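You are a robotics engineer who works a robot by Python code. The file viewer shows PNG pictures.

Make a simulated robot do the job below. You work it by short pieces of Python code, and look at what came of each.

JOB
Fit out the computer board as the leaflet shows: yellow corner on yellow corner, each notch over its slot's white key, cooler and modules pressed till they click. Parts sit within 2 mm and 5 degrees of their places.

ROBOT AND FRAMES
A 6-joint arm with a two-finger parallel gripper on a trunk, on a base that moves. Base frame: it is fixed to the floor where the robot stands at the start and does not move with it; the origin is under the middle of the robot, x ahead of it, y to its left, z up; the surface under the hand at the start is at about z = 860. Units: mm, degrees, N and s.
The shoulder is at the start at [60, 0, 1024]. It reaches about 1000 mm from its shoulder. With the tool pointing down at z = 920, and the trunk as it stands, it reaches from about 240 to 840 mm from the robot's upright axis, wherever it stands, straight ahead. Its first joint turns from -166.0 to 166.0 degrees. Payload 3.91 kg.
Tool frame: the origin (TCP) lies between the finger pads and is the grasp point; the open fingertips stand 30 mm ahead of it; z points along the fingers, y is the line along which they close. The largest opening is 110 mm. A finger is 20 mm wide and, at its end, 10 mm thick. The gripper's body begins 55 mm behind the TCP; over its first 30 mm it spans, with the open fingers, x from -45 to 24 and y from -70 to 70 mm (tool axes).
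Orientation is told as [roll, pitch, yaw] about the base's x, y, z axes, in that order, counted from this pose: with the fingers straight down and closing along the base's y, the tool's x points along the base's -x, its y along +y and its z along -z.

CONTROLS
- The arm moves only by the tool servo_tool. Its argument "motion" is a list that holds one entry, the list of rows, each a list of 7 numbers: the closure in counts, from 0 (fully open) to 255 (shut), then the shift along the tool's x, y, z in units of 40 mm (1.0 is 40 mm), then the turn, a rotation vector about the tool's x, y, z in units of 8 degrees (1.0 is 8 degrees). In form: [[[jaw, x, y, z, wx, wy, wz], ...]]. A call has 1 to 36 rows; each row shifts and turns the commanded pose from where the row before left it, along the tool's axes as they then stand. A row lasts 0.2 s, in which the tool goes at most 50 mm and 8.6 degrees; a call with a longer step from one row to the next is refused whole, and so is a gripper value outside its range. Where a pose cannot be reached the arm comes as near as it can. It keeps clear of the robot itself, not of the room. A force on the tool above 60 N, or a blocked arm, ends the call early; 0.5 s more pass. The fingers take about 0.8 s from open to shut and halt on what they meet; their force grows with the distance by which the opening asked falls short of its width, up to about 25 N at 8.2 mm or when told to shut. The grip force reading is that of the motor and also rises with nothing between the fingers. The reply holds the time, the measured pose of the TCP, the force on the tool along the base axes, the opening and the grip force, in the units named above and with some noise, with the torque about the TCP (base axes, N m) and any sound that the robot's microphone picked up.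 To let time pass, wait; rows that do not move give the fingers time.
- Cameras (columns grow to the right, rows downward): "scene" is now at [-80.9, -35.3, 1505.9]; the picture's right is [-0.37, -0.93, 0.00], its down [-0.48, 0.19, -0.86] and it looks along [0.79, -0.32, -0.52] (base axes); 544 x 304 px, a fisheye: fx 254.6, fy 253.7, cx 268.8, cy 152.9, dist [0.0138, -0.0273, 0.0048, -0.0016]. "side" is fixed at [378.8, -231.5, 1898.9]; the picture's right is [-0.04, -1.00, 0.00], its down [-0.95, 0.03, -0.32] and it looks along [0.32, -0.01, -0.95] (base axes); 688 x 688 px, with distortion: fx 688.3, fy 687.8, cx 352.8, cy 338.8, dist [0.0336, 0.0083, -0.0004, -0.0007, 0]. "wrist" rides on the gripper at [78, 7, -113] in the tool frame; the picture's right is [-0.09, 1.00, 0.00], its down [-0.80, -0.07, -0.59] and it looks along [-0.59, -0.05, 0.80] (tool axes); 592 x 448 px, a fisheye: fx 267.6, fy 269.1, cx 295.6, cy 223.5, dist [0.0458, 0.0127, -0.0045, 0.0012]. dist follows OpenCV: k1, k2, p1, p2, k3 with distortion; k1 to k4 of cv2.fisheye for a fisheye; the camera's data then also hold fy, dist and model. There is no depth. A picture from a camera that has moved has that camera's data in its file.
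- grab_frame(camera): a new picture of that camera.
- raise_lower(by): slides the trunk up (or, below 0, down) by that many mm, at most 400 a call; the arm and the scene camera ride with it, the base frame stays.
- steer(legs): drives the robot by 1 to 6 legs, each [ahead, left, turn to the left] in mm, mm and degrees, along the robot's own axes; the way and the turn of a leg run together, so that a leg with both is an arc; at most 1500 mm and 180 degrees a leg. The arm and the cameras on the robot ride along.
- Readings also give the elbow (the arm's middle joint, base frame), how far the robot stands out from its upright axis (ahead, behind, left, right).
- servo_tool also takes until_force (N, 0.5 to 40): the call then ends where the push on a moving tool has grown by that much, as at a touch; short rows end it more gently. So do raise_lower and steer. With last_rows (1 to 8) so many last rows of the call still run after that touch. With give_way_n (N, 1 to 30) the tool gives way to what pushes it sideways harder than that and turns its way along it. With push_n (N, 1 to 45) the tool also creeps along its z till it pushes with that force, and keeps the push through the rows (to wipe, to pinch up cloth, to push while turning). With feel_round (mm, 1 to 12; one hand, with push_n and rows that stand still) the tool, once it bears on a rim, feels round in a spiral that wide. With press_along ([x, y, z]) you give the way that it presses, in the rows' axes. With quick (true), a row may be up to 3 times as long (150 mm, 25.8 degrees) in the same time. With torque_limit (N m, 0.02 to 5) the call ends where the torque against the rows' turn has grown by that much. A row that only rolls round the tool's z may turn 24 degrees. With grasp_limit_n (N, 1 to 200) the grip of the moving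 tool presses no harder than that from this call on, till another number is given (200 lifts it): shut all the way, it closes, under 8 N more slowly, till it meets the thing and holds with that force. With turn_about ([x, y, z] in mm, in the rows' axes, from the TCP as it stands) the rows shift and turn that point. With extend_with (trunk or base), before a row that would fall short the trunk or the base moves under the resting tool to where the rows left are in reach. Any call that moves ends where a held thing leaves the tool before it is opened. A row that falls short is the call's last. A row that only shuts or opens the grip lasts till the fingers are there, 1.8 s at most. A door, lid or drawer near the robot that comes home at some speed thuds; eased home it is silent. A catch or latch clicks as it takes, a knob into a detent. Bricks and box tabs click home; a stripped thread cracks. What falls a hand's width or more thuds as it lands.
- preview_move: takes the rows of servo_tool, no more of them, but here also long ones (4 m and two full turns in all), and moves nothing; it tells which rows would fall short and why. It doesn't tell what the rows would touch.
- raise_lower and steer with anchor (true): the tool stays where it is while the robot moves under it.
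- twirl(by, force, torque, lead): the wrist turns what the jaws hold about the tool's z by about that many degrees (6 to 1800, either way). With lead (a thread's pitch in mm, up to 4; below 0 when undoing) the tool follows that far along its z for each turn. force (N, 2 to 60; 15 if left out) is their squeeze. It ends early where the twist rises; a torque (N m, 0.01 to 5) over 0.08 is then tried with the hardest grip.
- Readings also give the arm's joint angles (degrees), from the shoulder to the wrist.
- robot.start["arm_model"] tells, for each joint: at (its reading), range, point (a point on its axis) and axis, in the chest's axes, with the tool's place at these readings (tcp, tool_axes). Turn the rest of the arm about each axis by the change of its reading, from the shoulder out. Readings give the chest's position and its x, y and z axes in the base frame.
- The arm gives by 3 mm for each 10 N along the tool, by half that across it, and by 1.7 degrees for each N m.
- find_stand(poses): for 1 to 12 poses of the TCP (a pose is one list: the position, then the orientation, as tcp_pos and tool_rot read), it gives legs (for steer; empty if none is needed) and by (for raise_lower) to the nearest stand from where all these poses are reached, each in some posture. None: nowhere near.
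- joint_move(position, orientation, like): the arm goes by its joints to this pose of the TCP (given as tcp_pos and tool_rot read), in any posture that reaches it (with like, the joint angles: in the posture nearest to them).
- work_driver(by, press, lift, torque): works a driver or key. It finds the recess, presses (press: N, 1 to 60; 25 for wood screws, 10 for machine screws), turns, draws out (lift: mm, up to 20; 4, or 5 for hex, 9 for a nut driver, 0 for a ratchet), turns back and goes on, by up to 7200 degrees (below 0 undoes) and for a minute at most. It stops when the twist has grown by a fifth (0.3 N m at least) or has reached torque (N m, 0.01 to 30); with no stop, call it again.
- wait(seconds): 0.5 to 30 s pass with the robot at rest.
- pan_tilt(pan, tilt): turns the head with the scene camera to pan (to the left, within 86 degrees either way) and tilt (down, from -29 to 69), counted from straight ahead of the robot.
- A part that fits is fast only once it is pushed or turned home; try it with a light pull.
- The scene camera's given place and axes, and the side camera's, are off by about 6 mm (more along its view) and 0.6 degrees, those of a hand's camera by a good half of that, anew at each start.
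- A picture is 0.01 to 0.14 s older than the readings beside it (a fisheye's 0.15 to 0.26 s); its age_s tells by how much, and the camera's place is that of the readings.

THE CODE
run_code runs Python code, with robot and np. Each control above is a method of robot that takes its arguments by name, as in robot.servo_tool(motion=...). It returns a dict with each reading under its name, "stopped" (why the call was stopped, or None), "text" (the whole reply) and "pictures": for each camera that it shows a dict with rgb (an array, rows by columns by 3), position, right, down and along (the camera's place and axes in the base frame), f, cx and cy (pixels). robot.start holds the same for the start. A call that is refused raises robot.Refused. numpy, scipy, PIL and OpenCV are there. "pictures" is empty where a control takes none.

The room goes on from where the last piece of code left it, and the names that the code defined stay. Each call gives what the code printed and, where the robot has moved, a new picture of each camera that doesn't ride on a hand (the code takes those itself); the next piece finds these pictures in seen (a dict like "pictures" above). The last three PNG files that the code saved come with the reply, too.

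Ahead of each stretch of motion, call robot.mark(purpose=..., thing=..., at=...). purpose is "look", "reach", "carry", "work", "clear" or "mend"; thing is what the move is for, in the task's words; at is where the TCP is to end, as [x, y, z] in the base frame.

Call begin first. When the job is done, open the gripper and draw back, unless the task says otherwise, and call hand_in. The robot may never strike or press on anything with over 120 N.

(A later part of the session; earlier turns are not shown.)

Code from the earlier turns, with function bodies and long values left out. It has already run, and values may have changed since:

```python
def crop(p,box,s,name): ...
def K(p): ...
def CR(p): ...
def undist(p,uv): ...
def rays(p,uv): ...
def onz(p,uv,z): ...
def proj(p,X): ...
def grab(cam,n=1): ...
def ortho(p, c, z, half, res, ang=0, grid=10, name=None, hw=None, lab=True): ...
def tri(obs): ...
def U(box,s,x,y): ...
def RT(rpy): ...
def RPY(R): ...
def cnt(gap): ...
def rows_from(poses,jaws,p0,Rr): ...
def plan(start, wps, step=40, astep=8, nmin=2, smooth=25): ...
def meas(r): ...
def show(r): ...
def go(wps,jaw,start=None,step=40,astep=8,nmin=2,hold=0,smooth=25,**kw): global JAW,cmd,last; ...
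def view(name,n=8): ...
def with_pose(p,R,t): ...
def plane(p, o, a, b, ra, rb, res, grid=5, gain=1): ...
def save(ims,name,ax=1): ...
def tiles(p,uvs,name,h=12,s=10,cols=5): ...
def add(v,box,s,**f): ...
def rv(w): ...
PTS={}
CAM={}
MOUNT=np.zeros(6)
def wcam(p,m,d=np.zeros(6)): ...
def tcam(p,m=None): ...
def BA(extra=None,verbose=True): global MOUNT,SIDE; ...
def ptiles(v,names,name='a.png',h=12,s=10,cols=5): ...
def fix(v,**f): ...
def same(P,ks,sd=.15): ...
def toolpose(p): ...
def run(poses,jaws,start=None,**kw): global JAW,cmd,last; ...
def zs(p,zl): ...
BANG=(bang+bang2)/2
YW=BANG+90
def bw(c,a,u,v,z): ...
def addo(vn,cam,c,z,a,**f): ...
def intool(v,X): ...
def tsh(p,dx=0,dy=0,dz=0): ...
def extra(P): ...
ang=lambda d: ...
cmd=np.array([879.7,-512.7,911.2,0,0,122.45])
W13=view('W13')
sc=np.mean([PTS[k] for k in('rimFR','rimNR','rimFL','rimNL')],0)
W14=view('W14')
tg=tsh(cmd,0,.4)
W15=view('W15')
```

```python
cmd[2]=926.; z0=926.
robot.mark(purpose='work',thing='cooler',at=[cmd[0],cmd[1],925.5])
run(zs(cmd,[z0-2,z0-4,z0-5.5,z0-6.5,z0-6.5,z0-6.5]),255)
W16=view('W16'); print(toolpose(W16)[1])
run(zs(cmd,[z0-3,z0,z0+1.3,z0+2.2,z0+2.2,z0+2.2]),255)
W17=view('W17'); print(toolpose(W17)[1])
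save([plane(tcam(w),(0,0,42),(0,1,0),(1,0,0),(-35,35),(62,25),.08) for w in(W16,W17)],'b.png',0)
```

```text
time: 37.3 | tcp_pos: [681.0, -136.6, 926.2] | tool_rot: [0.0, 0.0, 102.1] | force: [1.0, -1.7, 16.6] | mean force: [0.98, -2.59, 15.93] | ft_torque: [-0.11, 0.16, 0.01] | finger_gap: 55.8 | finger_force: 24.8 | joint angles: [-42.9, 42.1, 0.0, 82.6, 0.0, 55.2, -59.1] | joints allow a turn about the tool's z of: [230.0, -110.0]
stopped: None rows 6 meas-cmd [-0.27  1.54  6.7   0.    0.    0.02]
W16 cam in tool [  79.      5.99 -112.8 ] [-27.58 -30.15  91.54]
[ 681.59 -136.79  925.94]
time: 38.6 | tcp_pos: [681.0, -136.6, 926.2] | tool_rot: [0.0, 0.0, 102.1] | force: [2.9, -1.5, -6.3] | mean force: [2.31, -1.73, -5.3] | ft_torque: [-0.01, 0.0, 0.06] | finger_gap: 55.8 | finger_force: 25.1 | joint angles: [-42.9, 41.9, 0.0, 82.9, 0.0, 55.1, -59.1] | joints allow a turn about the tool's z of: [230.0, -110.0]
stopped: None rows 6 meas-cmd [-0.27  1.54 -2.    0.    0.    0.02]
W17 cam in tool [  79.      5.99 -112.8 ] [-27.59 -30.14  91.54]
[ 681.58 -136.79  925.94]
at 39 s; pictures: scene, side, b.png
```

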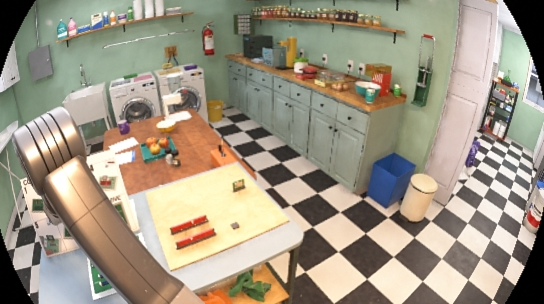

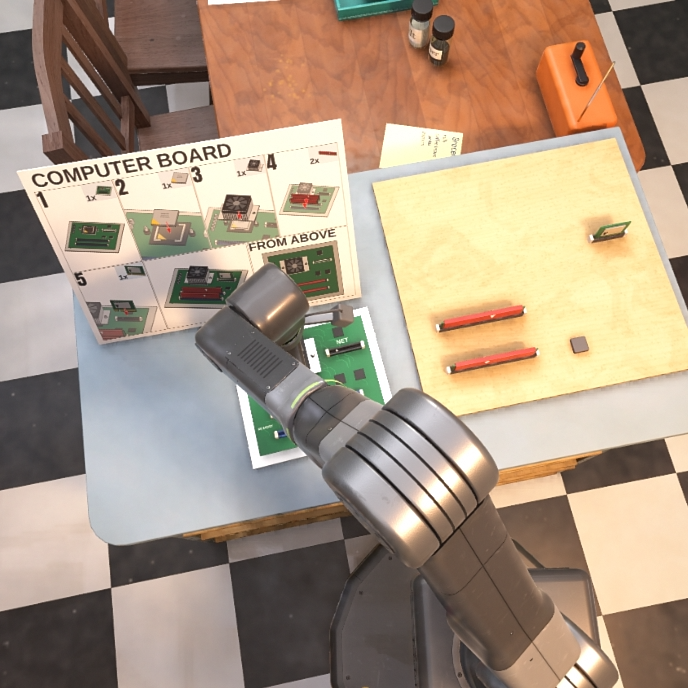

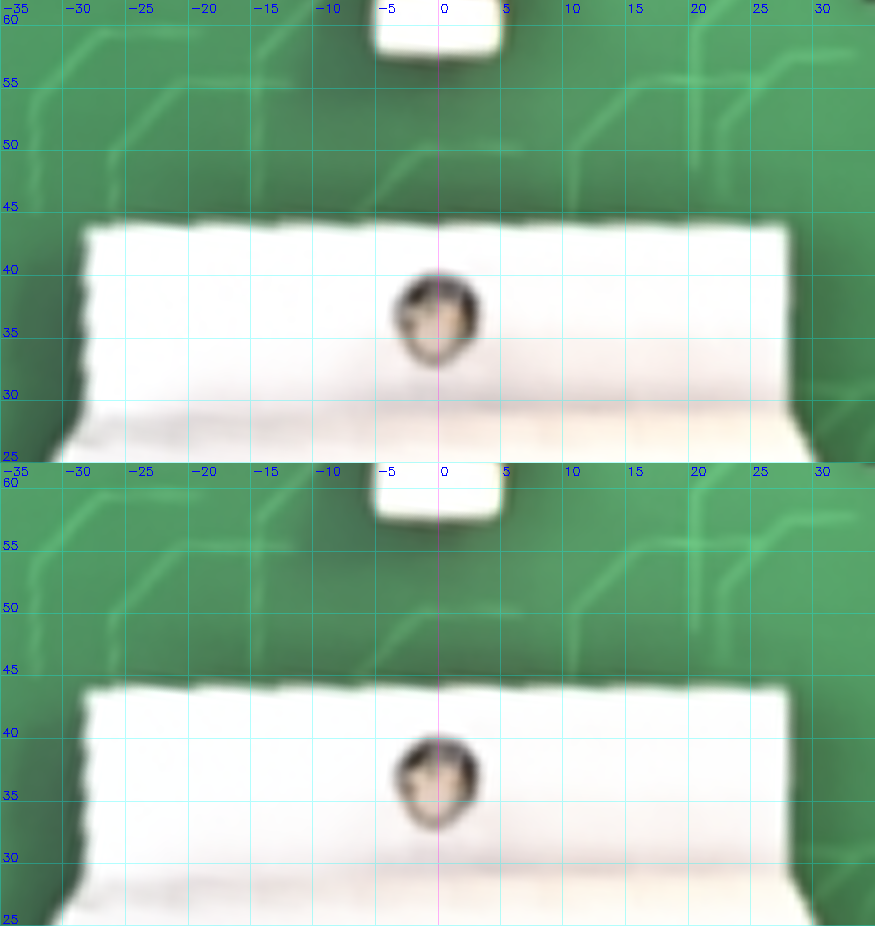

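```python
MANG=9.7
cA=bw(PTS['capAL'],MANG,0,-70.5,0); cB=bw(PTS['capBL'],MANG,0,-70.5,0); print(cA,cB)
save([ortho(CAM[v],c,898,14,.125,MANG,5,hw=85) for c in(cA,cB) for v in('W2','W3','S')],'a.png',0)
ev=np.array([-np.sin(np.radians(MANG)),np.cos(np.radians(MANG)),0])
save([plane(CAM[v],bw(cB,MANG,3.5,0,0),ev,(0,0,1),(85,-85),(910,860),.125) for v in('W3','W4')],'b.png',0)
save([ortho(CAM[v],(597,-181),881,28,.125,BANG,5,hw=85) for v in('W13','W7','S')],'c.png',0)
```

```text
[ 742.87 -438.62    0.  ] [ 673.64 -450.52    0.  ]
at 39 s; pictures: a.png, b.png, c.png
```

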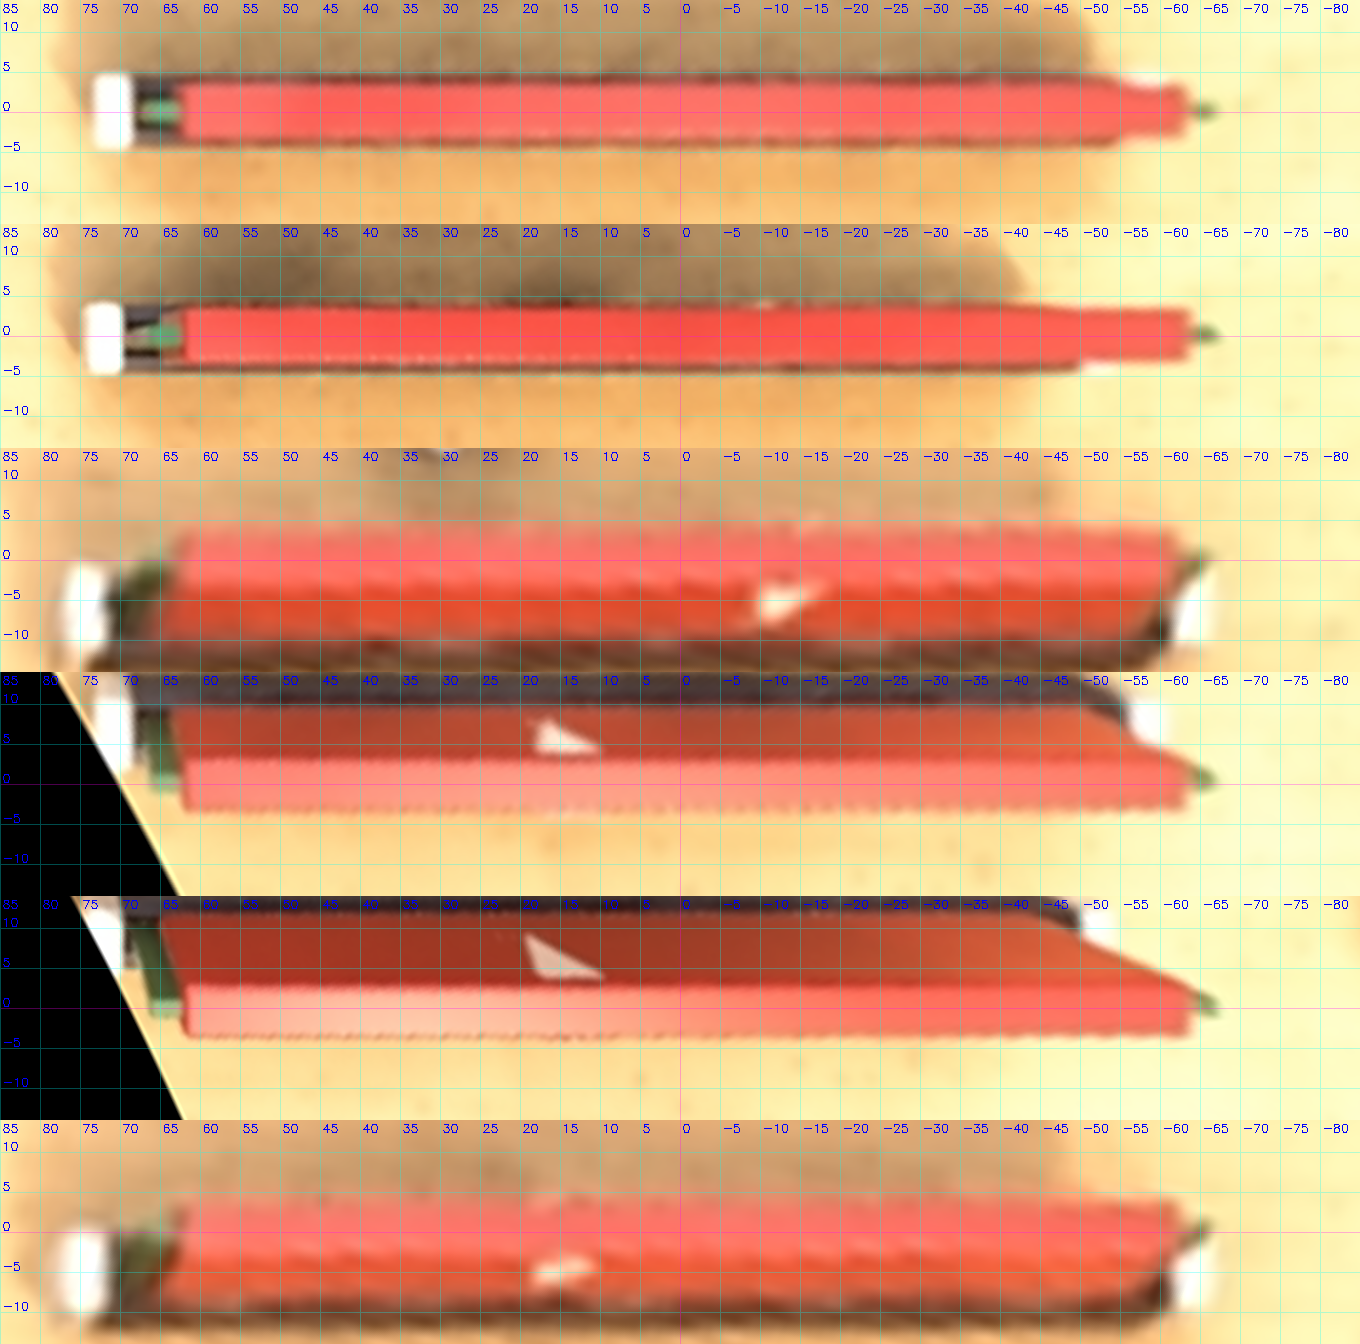

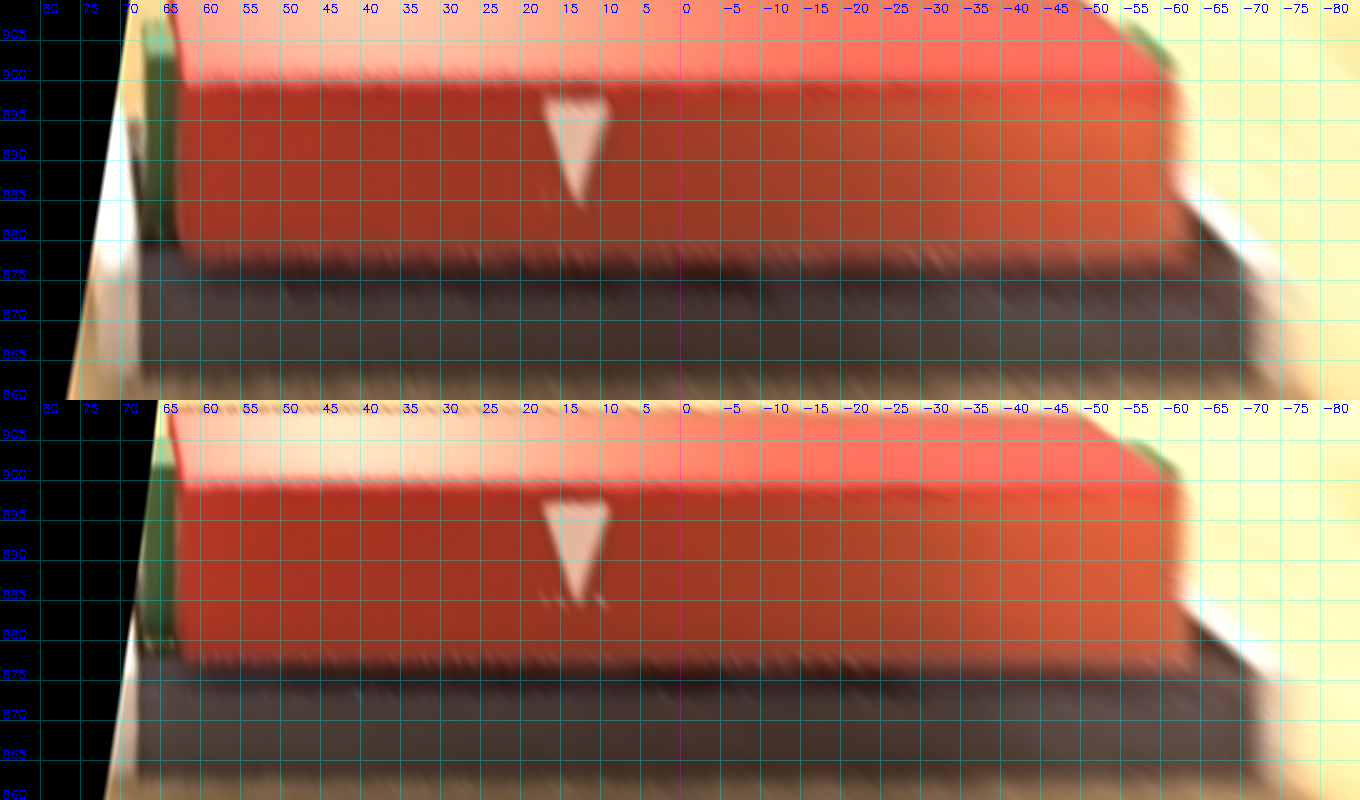

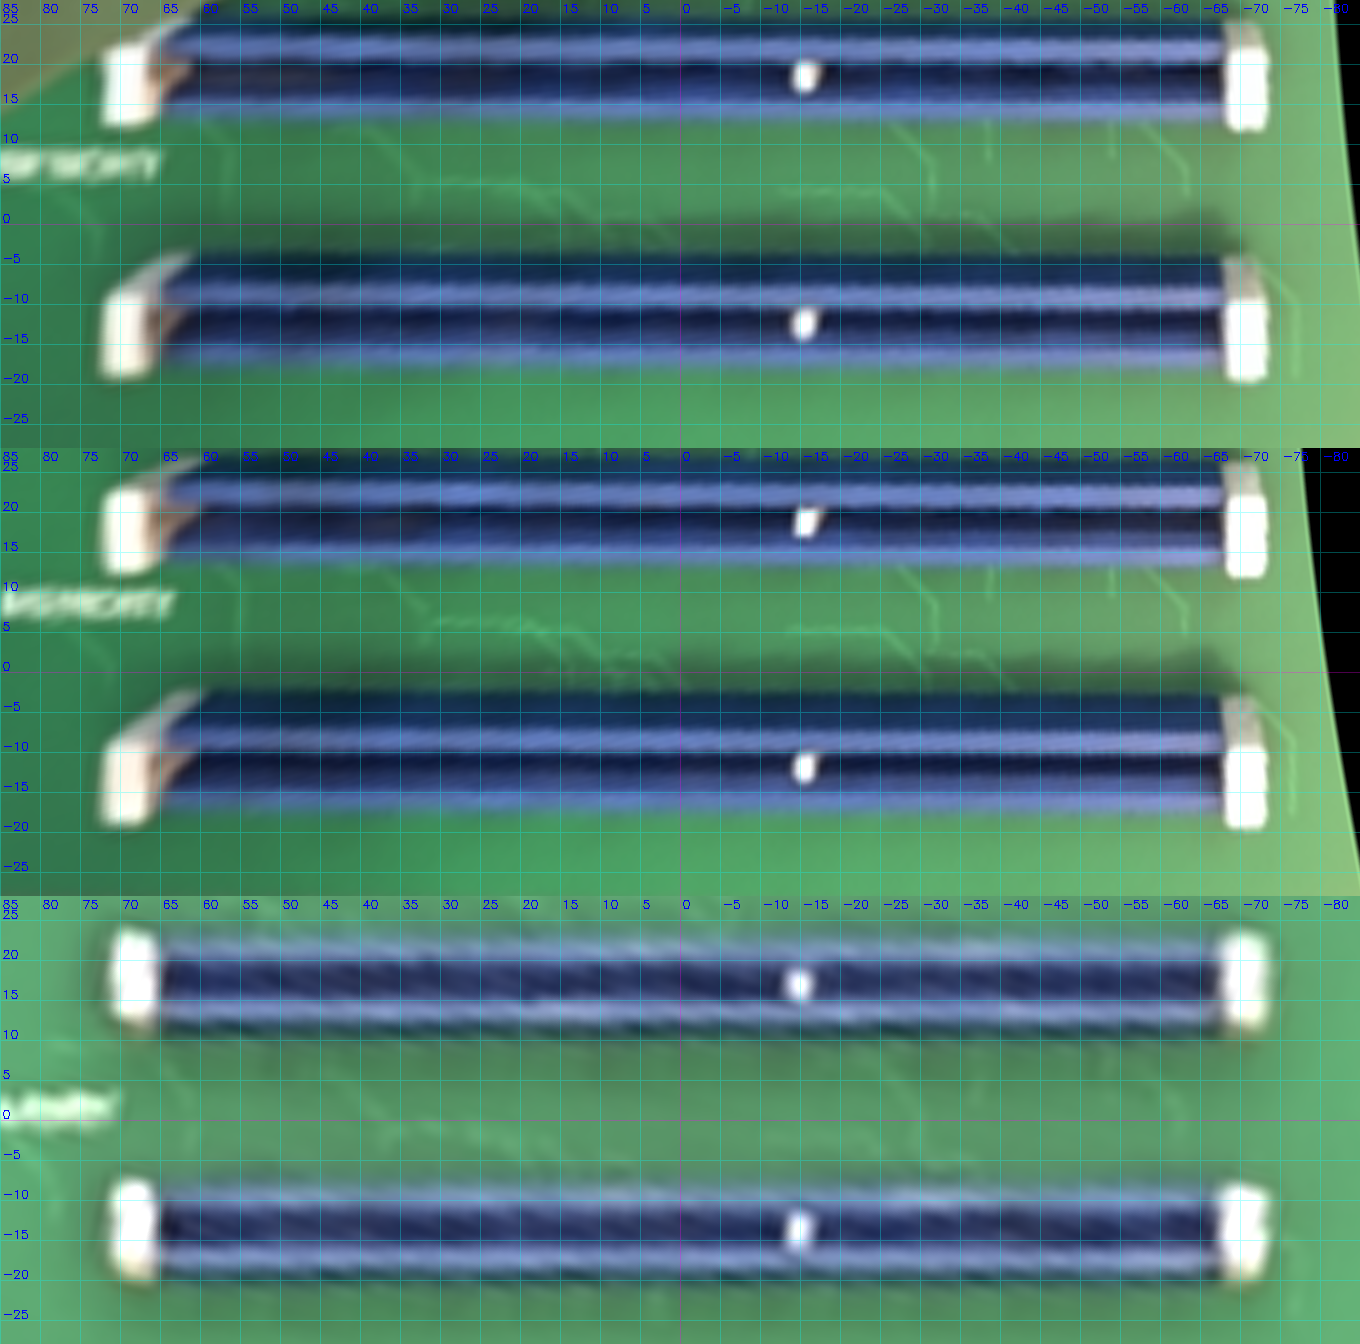

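```python
cmd=np.array([682.0,-136.8,928.2,0,0,102.08])
robot.mark(purpose='clear',thing='cooler',at=[682,-136.8,927])
run(zs(cmd,[926.6,926.6]),[255,cnt(70)])
gA=bw(cA,MANG,0.1,-.3,915); yA=MANG+90
robot.mark(purpose='reach',thing='first memory module',at=list(gA))
ps=plan(cmd,[[cmd[0],cmd[1],985,0,0,102],[gA[0],gA[1],975,0,0,yA],[*gA,0,0,yA]],step=38,smooth=22)
P=[np.r_[q,RPY(Q)] for q,Q in ps]; print(np.array(P)[:,:3])
run(P,[cnt(70)]*3+[cnt(24)]*(len(ps)-3))
W18=view('W18'); print(toolpose(W18)[1]); crop(W18,(0,0,592,300),2.4,'a.png')
save(plane(tcam(W18),(0,0,16.5),(1,0,0),(0,1,0),(-50,80),(-20,20),.1),'b.png')
S2=grab('side',6); S2c=with_pose(S2,CR(CAM['S']),CAM['S']['position'])
ortho(S2c,(650,-172),881,110,.22,BANG,0,'c.png',hw=120)
```

```text
time: 40.2 | tcp_pos: [682.9, -138.3, 925.5] | tool_rot: [0.1, 0.1, 102.1] | force: [-0.7, 0.0, 0.1] | ft_torque: [0.02, -0.01, -0.02] | finger_gap: 69.8 | finger_force: 0.1 | joint angles: [-42.9, 41.9, 0.0, 82.9, 0.0, 55.2, -59.2] | joints allow a turn about the tool's z of: [230.0, -110.0]
stopped: None rows 2 meas-cmd [ 0.9  -1.5  -1.1   0.1   0.1   0.02]
[[ 682.   -136.8   941.57]
 [ 682.2  -137.77  970.5 ]
 [ 686.74 -160.27  984.22]
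 [ 694.15 -196.95  983.01]
 [ 701.56 -233.62  981.8 ]
 [ 708.96 -270.3   980.58]
 [ 716.37 -306.97  979.37]
 [ 723.78 -343.65  978.15]
 [ 731.18 -380.32  976.94]
 [ 738.59 -417.    975.73]
 [ 742.88 -438.22  959.25]
 [ 743.02 -438.9   929.97]
 [ 743.02 -438.9   915.  ]]
time: 43.9 | tcp_pos: [741.8, -439.2, 914.8] | tool_rot: [0.3, -0.1, 99.8] | force: [-0.4, 0.3, 1.1] | ft_torque: [0.02, -0.03, -0.02] | finger_gap: 23.9 | finger_force: 0.0 | joint angles: [-8.1, 39.5, 0.0, 90.2, 0.1, 50.4, -91.7] | joints allow a turn about the tool's z of: [260.0, -80.0]
stopped: None rows 13 meas-cmd [-1.22 -0.3  -0.2   0.3  -0.1   0.1 ]
W18 cam in tool [  77.87    5.75 -111.91] [-27.57 -30.3   91.38]
[ 742.46 -438.72  914.17]
at 44 s; pictures: scene, side, a.png, b.png, c.png
```

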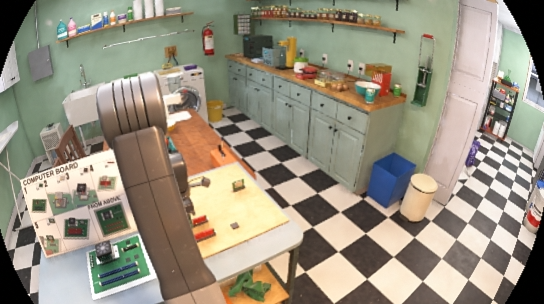

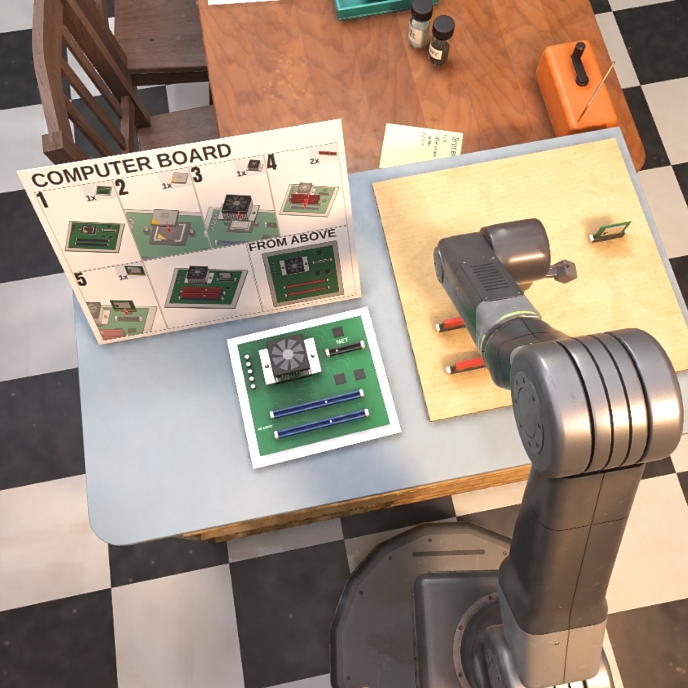

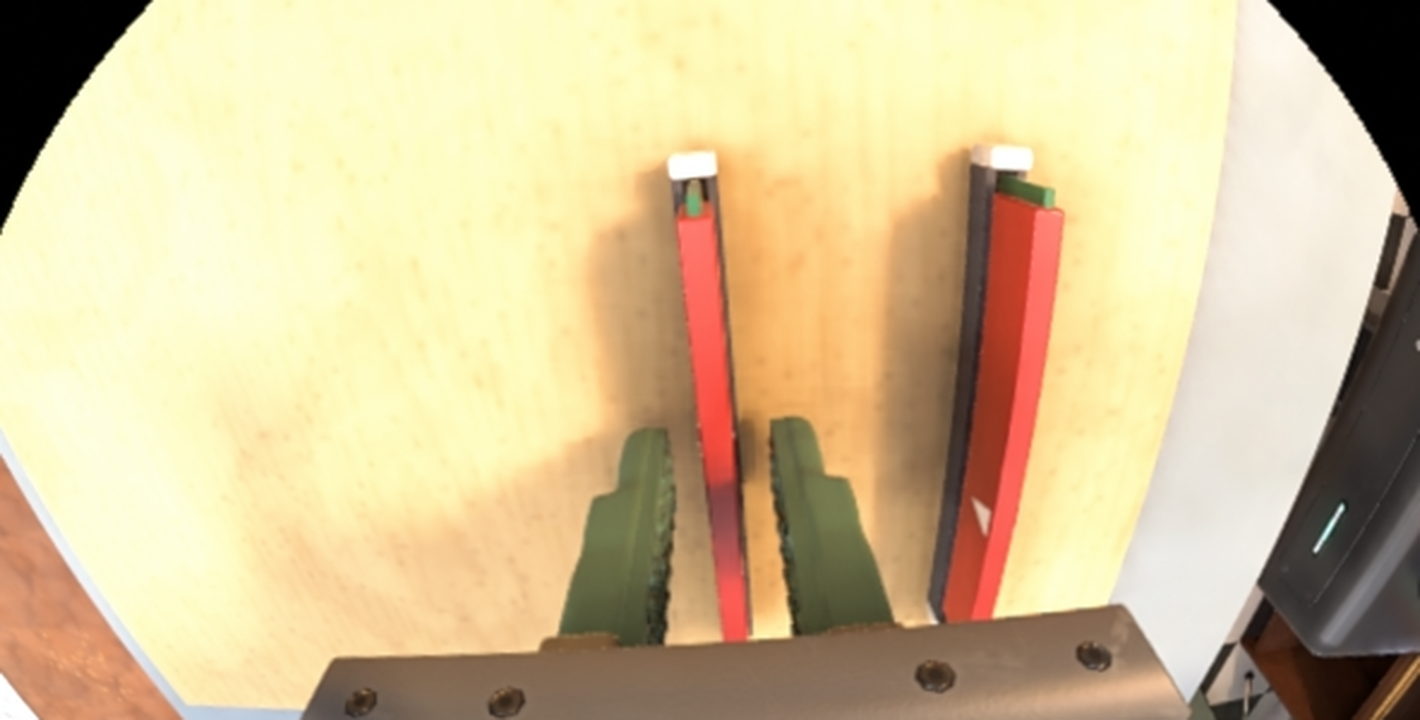

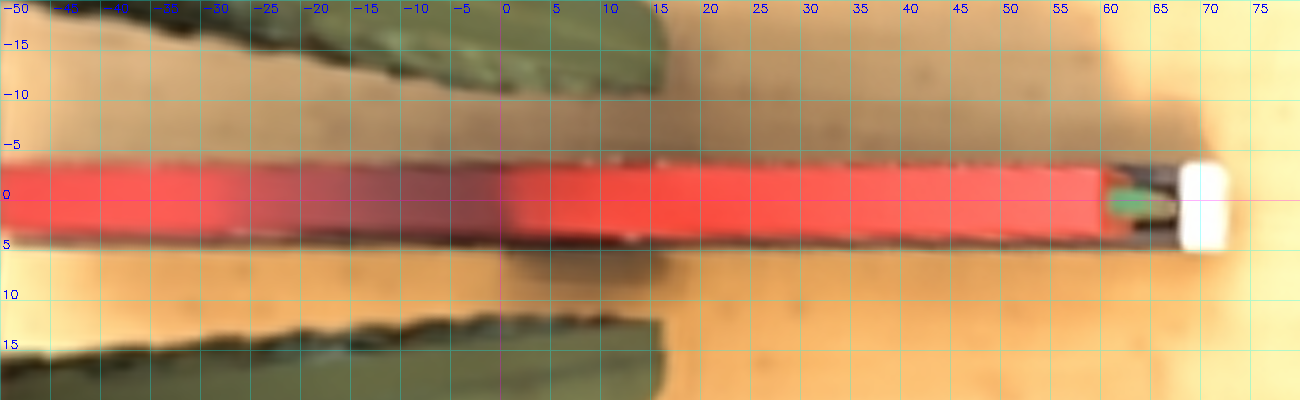

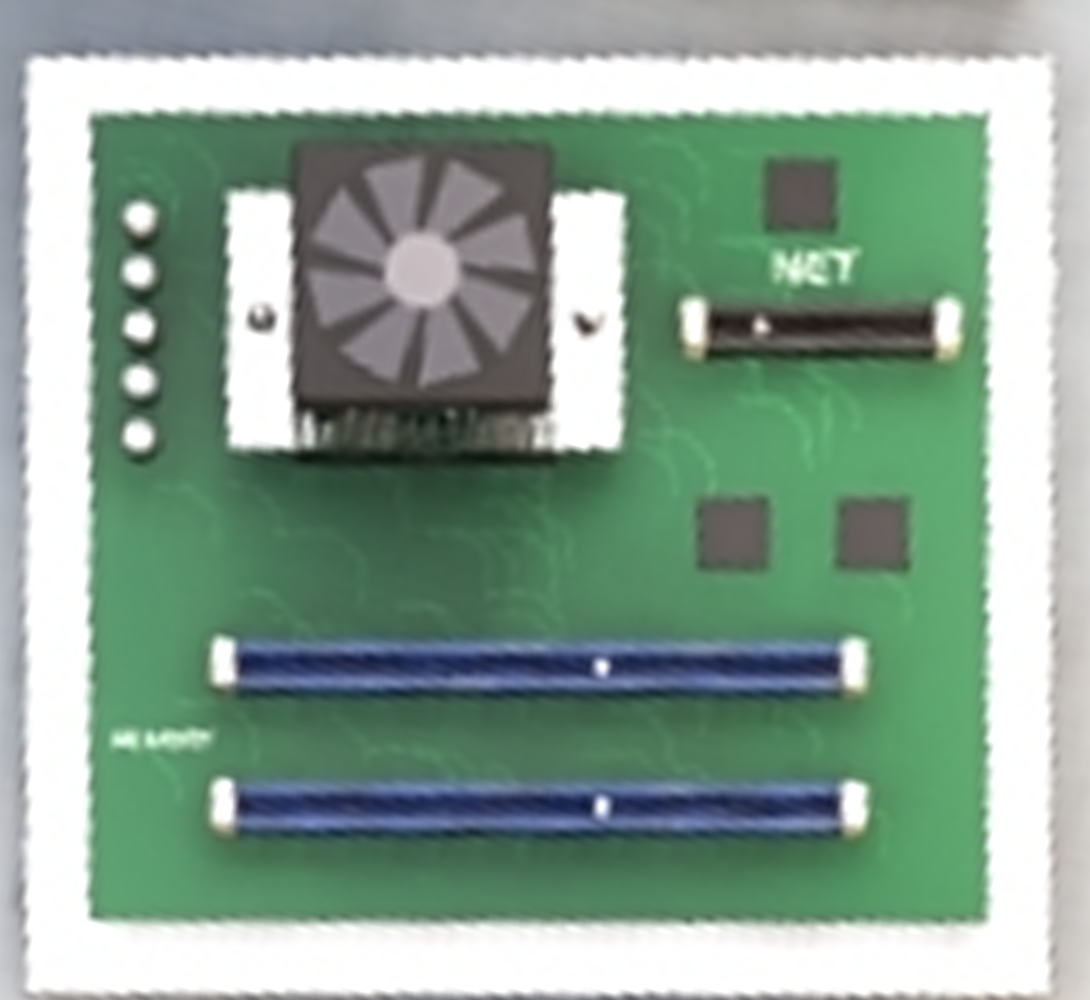

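```python
tg=tsh(cmd,1.7,0)
robot.mark(purpose='reach',thing='first memory module',at=list(tg[:3]))
run([tg,tg],[cnt(24),255])
W19=view('W19'); print(toolpose(W19)[1])
save([plane(tcam(w),(0,0,16),(1,0,0),(0,1,0),(-50,80),(-12,12),.1) for w in (W18,W19)],'a.png',0)
c18=wcam(W18,MOUNT)
save([ortho(c,bw(cc_,MANG,0,-60,0),898.7,14,.08,MANG,5,hw=16) for cc_ in(cB,) for c in(CAM['W3'],CAM['W4'],c18)],'b.png',1)
save([plane(c,bw(cB,MANG,3.3,0,0),ev,(0,0,1),(35,-85),(905,860),.1) for c in(CAM['W4'],c18)],'c.png',0)
```

```text
time: 44.8 | tcp_pos: [742.8, -440.5, 913.5] | tool_rot: [0.2, -0.1, 99.4] | force: [-0.1, 0.7, 0.7] | ft_torque: [0.03, -0.01, -0.01] | finger_gap: 5.9 | finger_force: 25.1 | joint angles: [-7.9, 39.4, 0.0, 90.1, 0.1, 50.6, -91.5] | joints allow a turn about the tool's z of: [260.0, -80.0]
stopped: None rows 2 meas-cmd [-0.5   0.07 -1.5   0.2  -0.1  -0.3 ]
W19 cam in tool [  78.93    6.1  -114.92] [-27.69 -30.15  91.56]
[ 743.25 -440.63  914.34]
at 45 s; pictures: scene, side, a.png, b.png, c.png
```

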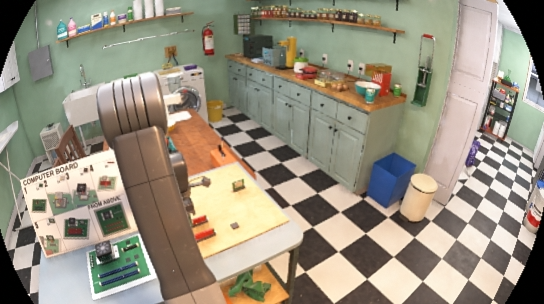

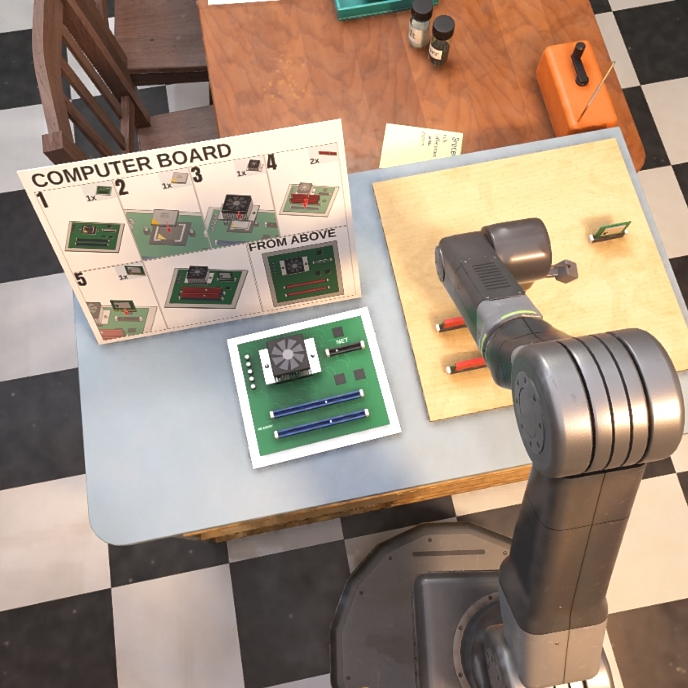

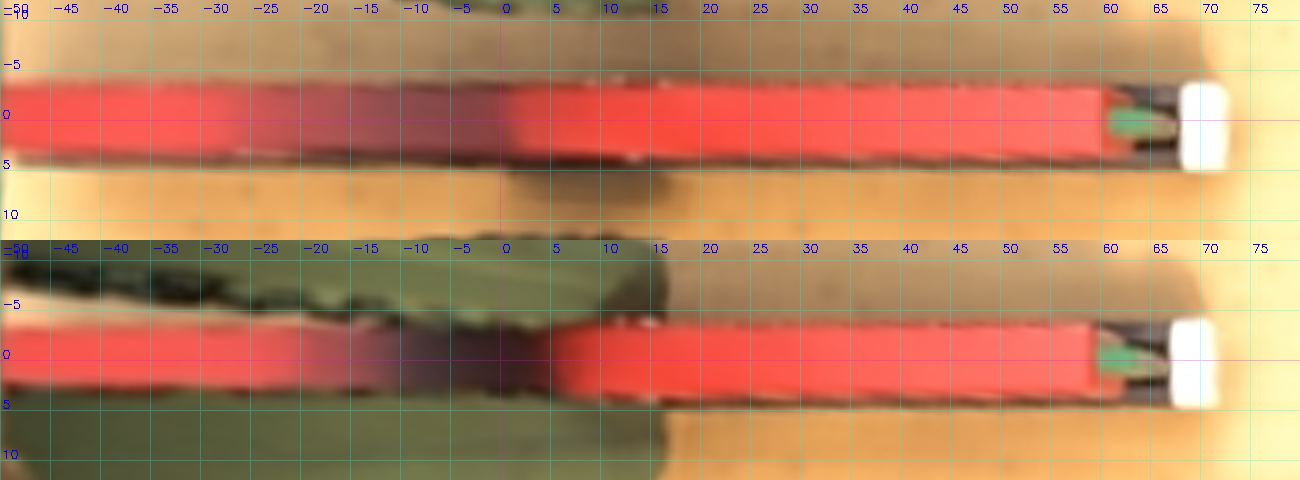

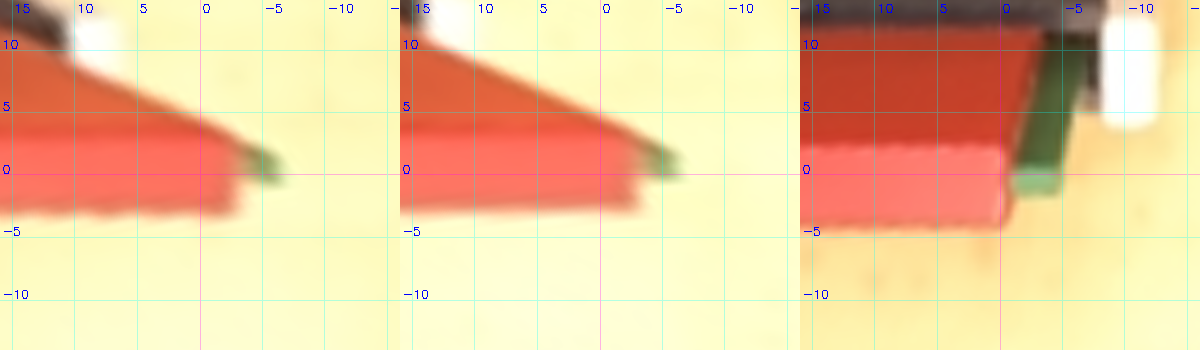

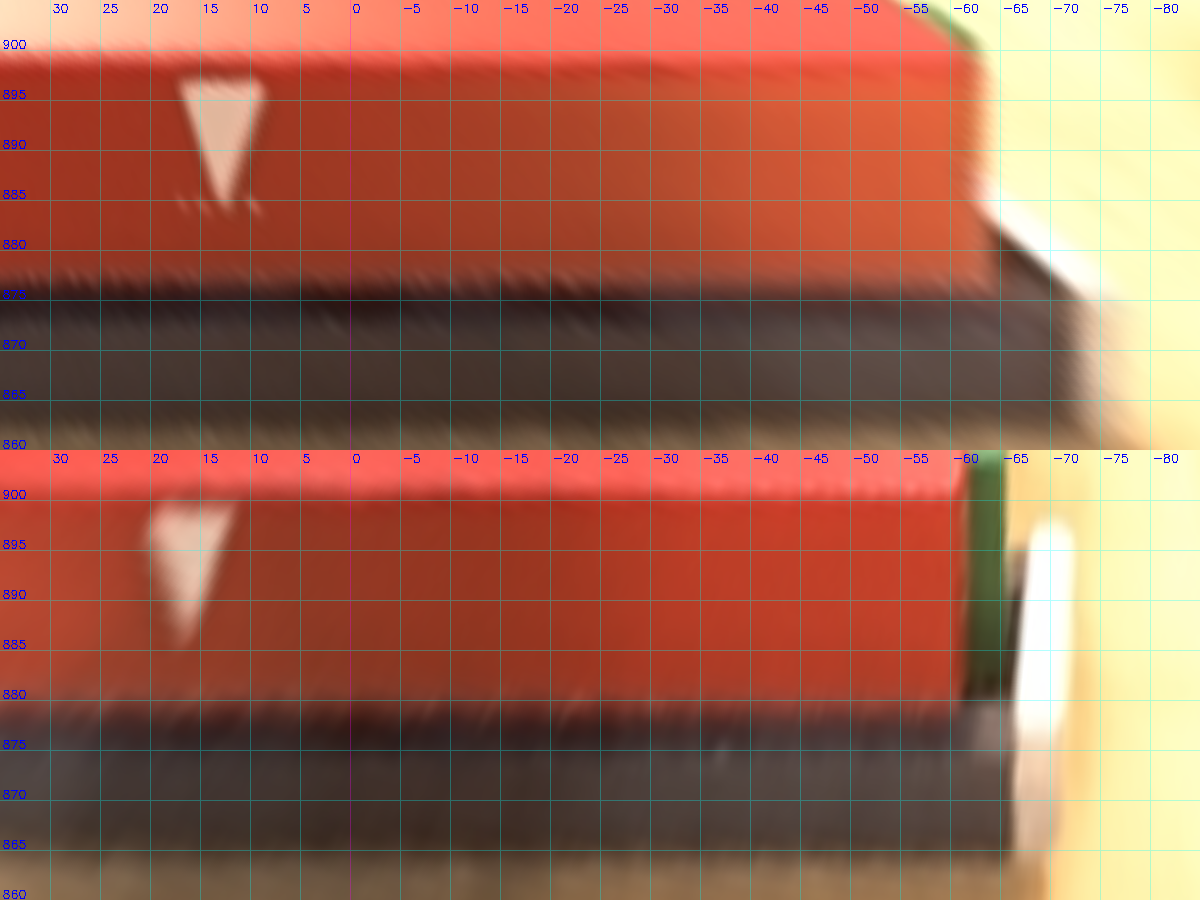

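```python
s2=bw((597,-181),BANG,17.6,-1.2,880.1); s1=bw((597,-181),BANG,-13.2,-1.2,880.1)
tg=tsh([s2[0],s2[1],938,0,0,YW],3.0,0); print(tg)
robot.mark(purpose='carry',thing='first memory module',at=list(tg[:3]))
P=zs(cmd,[919,927]); st=P[-1]
P+=[np.r_[q,RPY(Q)] for q,Q in plan(st,[[st[0],st[1],985,0,0,st[5]],[tg[0],tg[1],975,0,0,YW],tg],step=35,smooth=18)]
print(np.array(P)[:,:3])
run(P,255)
W20=view('W20'); print(toolpose(W20)[1]); crop(W20,(0,0,592,300),2.4,'a.png')
save([plane(tcam(W20),(0,0,z),(1,0,0),(0,1,0),(-60,80),(-12,12),.1) for z in (16,47,toolpose(W20)[1][2]-880.1)],'b.png',0)
ptiles('W20',['chL','chF','chR','key1','keyN','gNL','wNL','gNR','gFR','wNR'],'c.png',h=20,s=7,cols=4)
```

```text
[ 615.09 -181.35  938.      0.      0.    102.33]
[[ 743.3  -440.57  919.  ]
 [ 743.3  -440.57  927.  ]
 [ 743.3  -440.57  940.49]
 [ 743.29 -440.56  967.44]
 [ 736.1  -426.    984.35]
 [ 721.2  -395.88  983.28]
 [ 706.26 -365.67  982.11]
 [ 691.32 -335.47  980.95]
 [ 676.38 -305.26  979.78]
 [ 661.44 -275.06  978.62]
 [ 646.5  -244.85  977.45]
 [ 631.56 -214.65  976.28]
 [ 618.02 -187.26  972.08]
 [ 615.09 -181.35  951.49]
 [ 615.09 -181.35  938.  ]]
time: 49.0 | tcp_pos: [613.4, -181.0, 937.0] | tool_rot: [0.0, 0.1, 102.4] | force: [-0.2, -0.5, -0.6] | ft_torque: [0.03, -0.03, 0.04] | finger_gap: 5.8 | finger_force: 25.2 | joint angles: [-44.8, 33.1, 0.0, 96.9, -0.2, 50.0, -57.3] | joints allow a turn about the tool's z of: [230.0, -110.0]
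stopped: None rows 15 meas-cmd [-1.69  0.35 -1.    0.    0.1   0.07]
W20 cam in tool [  78.17    5.78 -112.56] [-27.48 -30.15  91.75]
[ 614.16 -180.82  936.57]
at 49 s; pictures: scene, side, a.png, b.png, c.png
```

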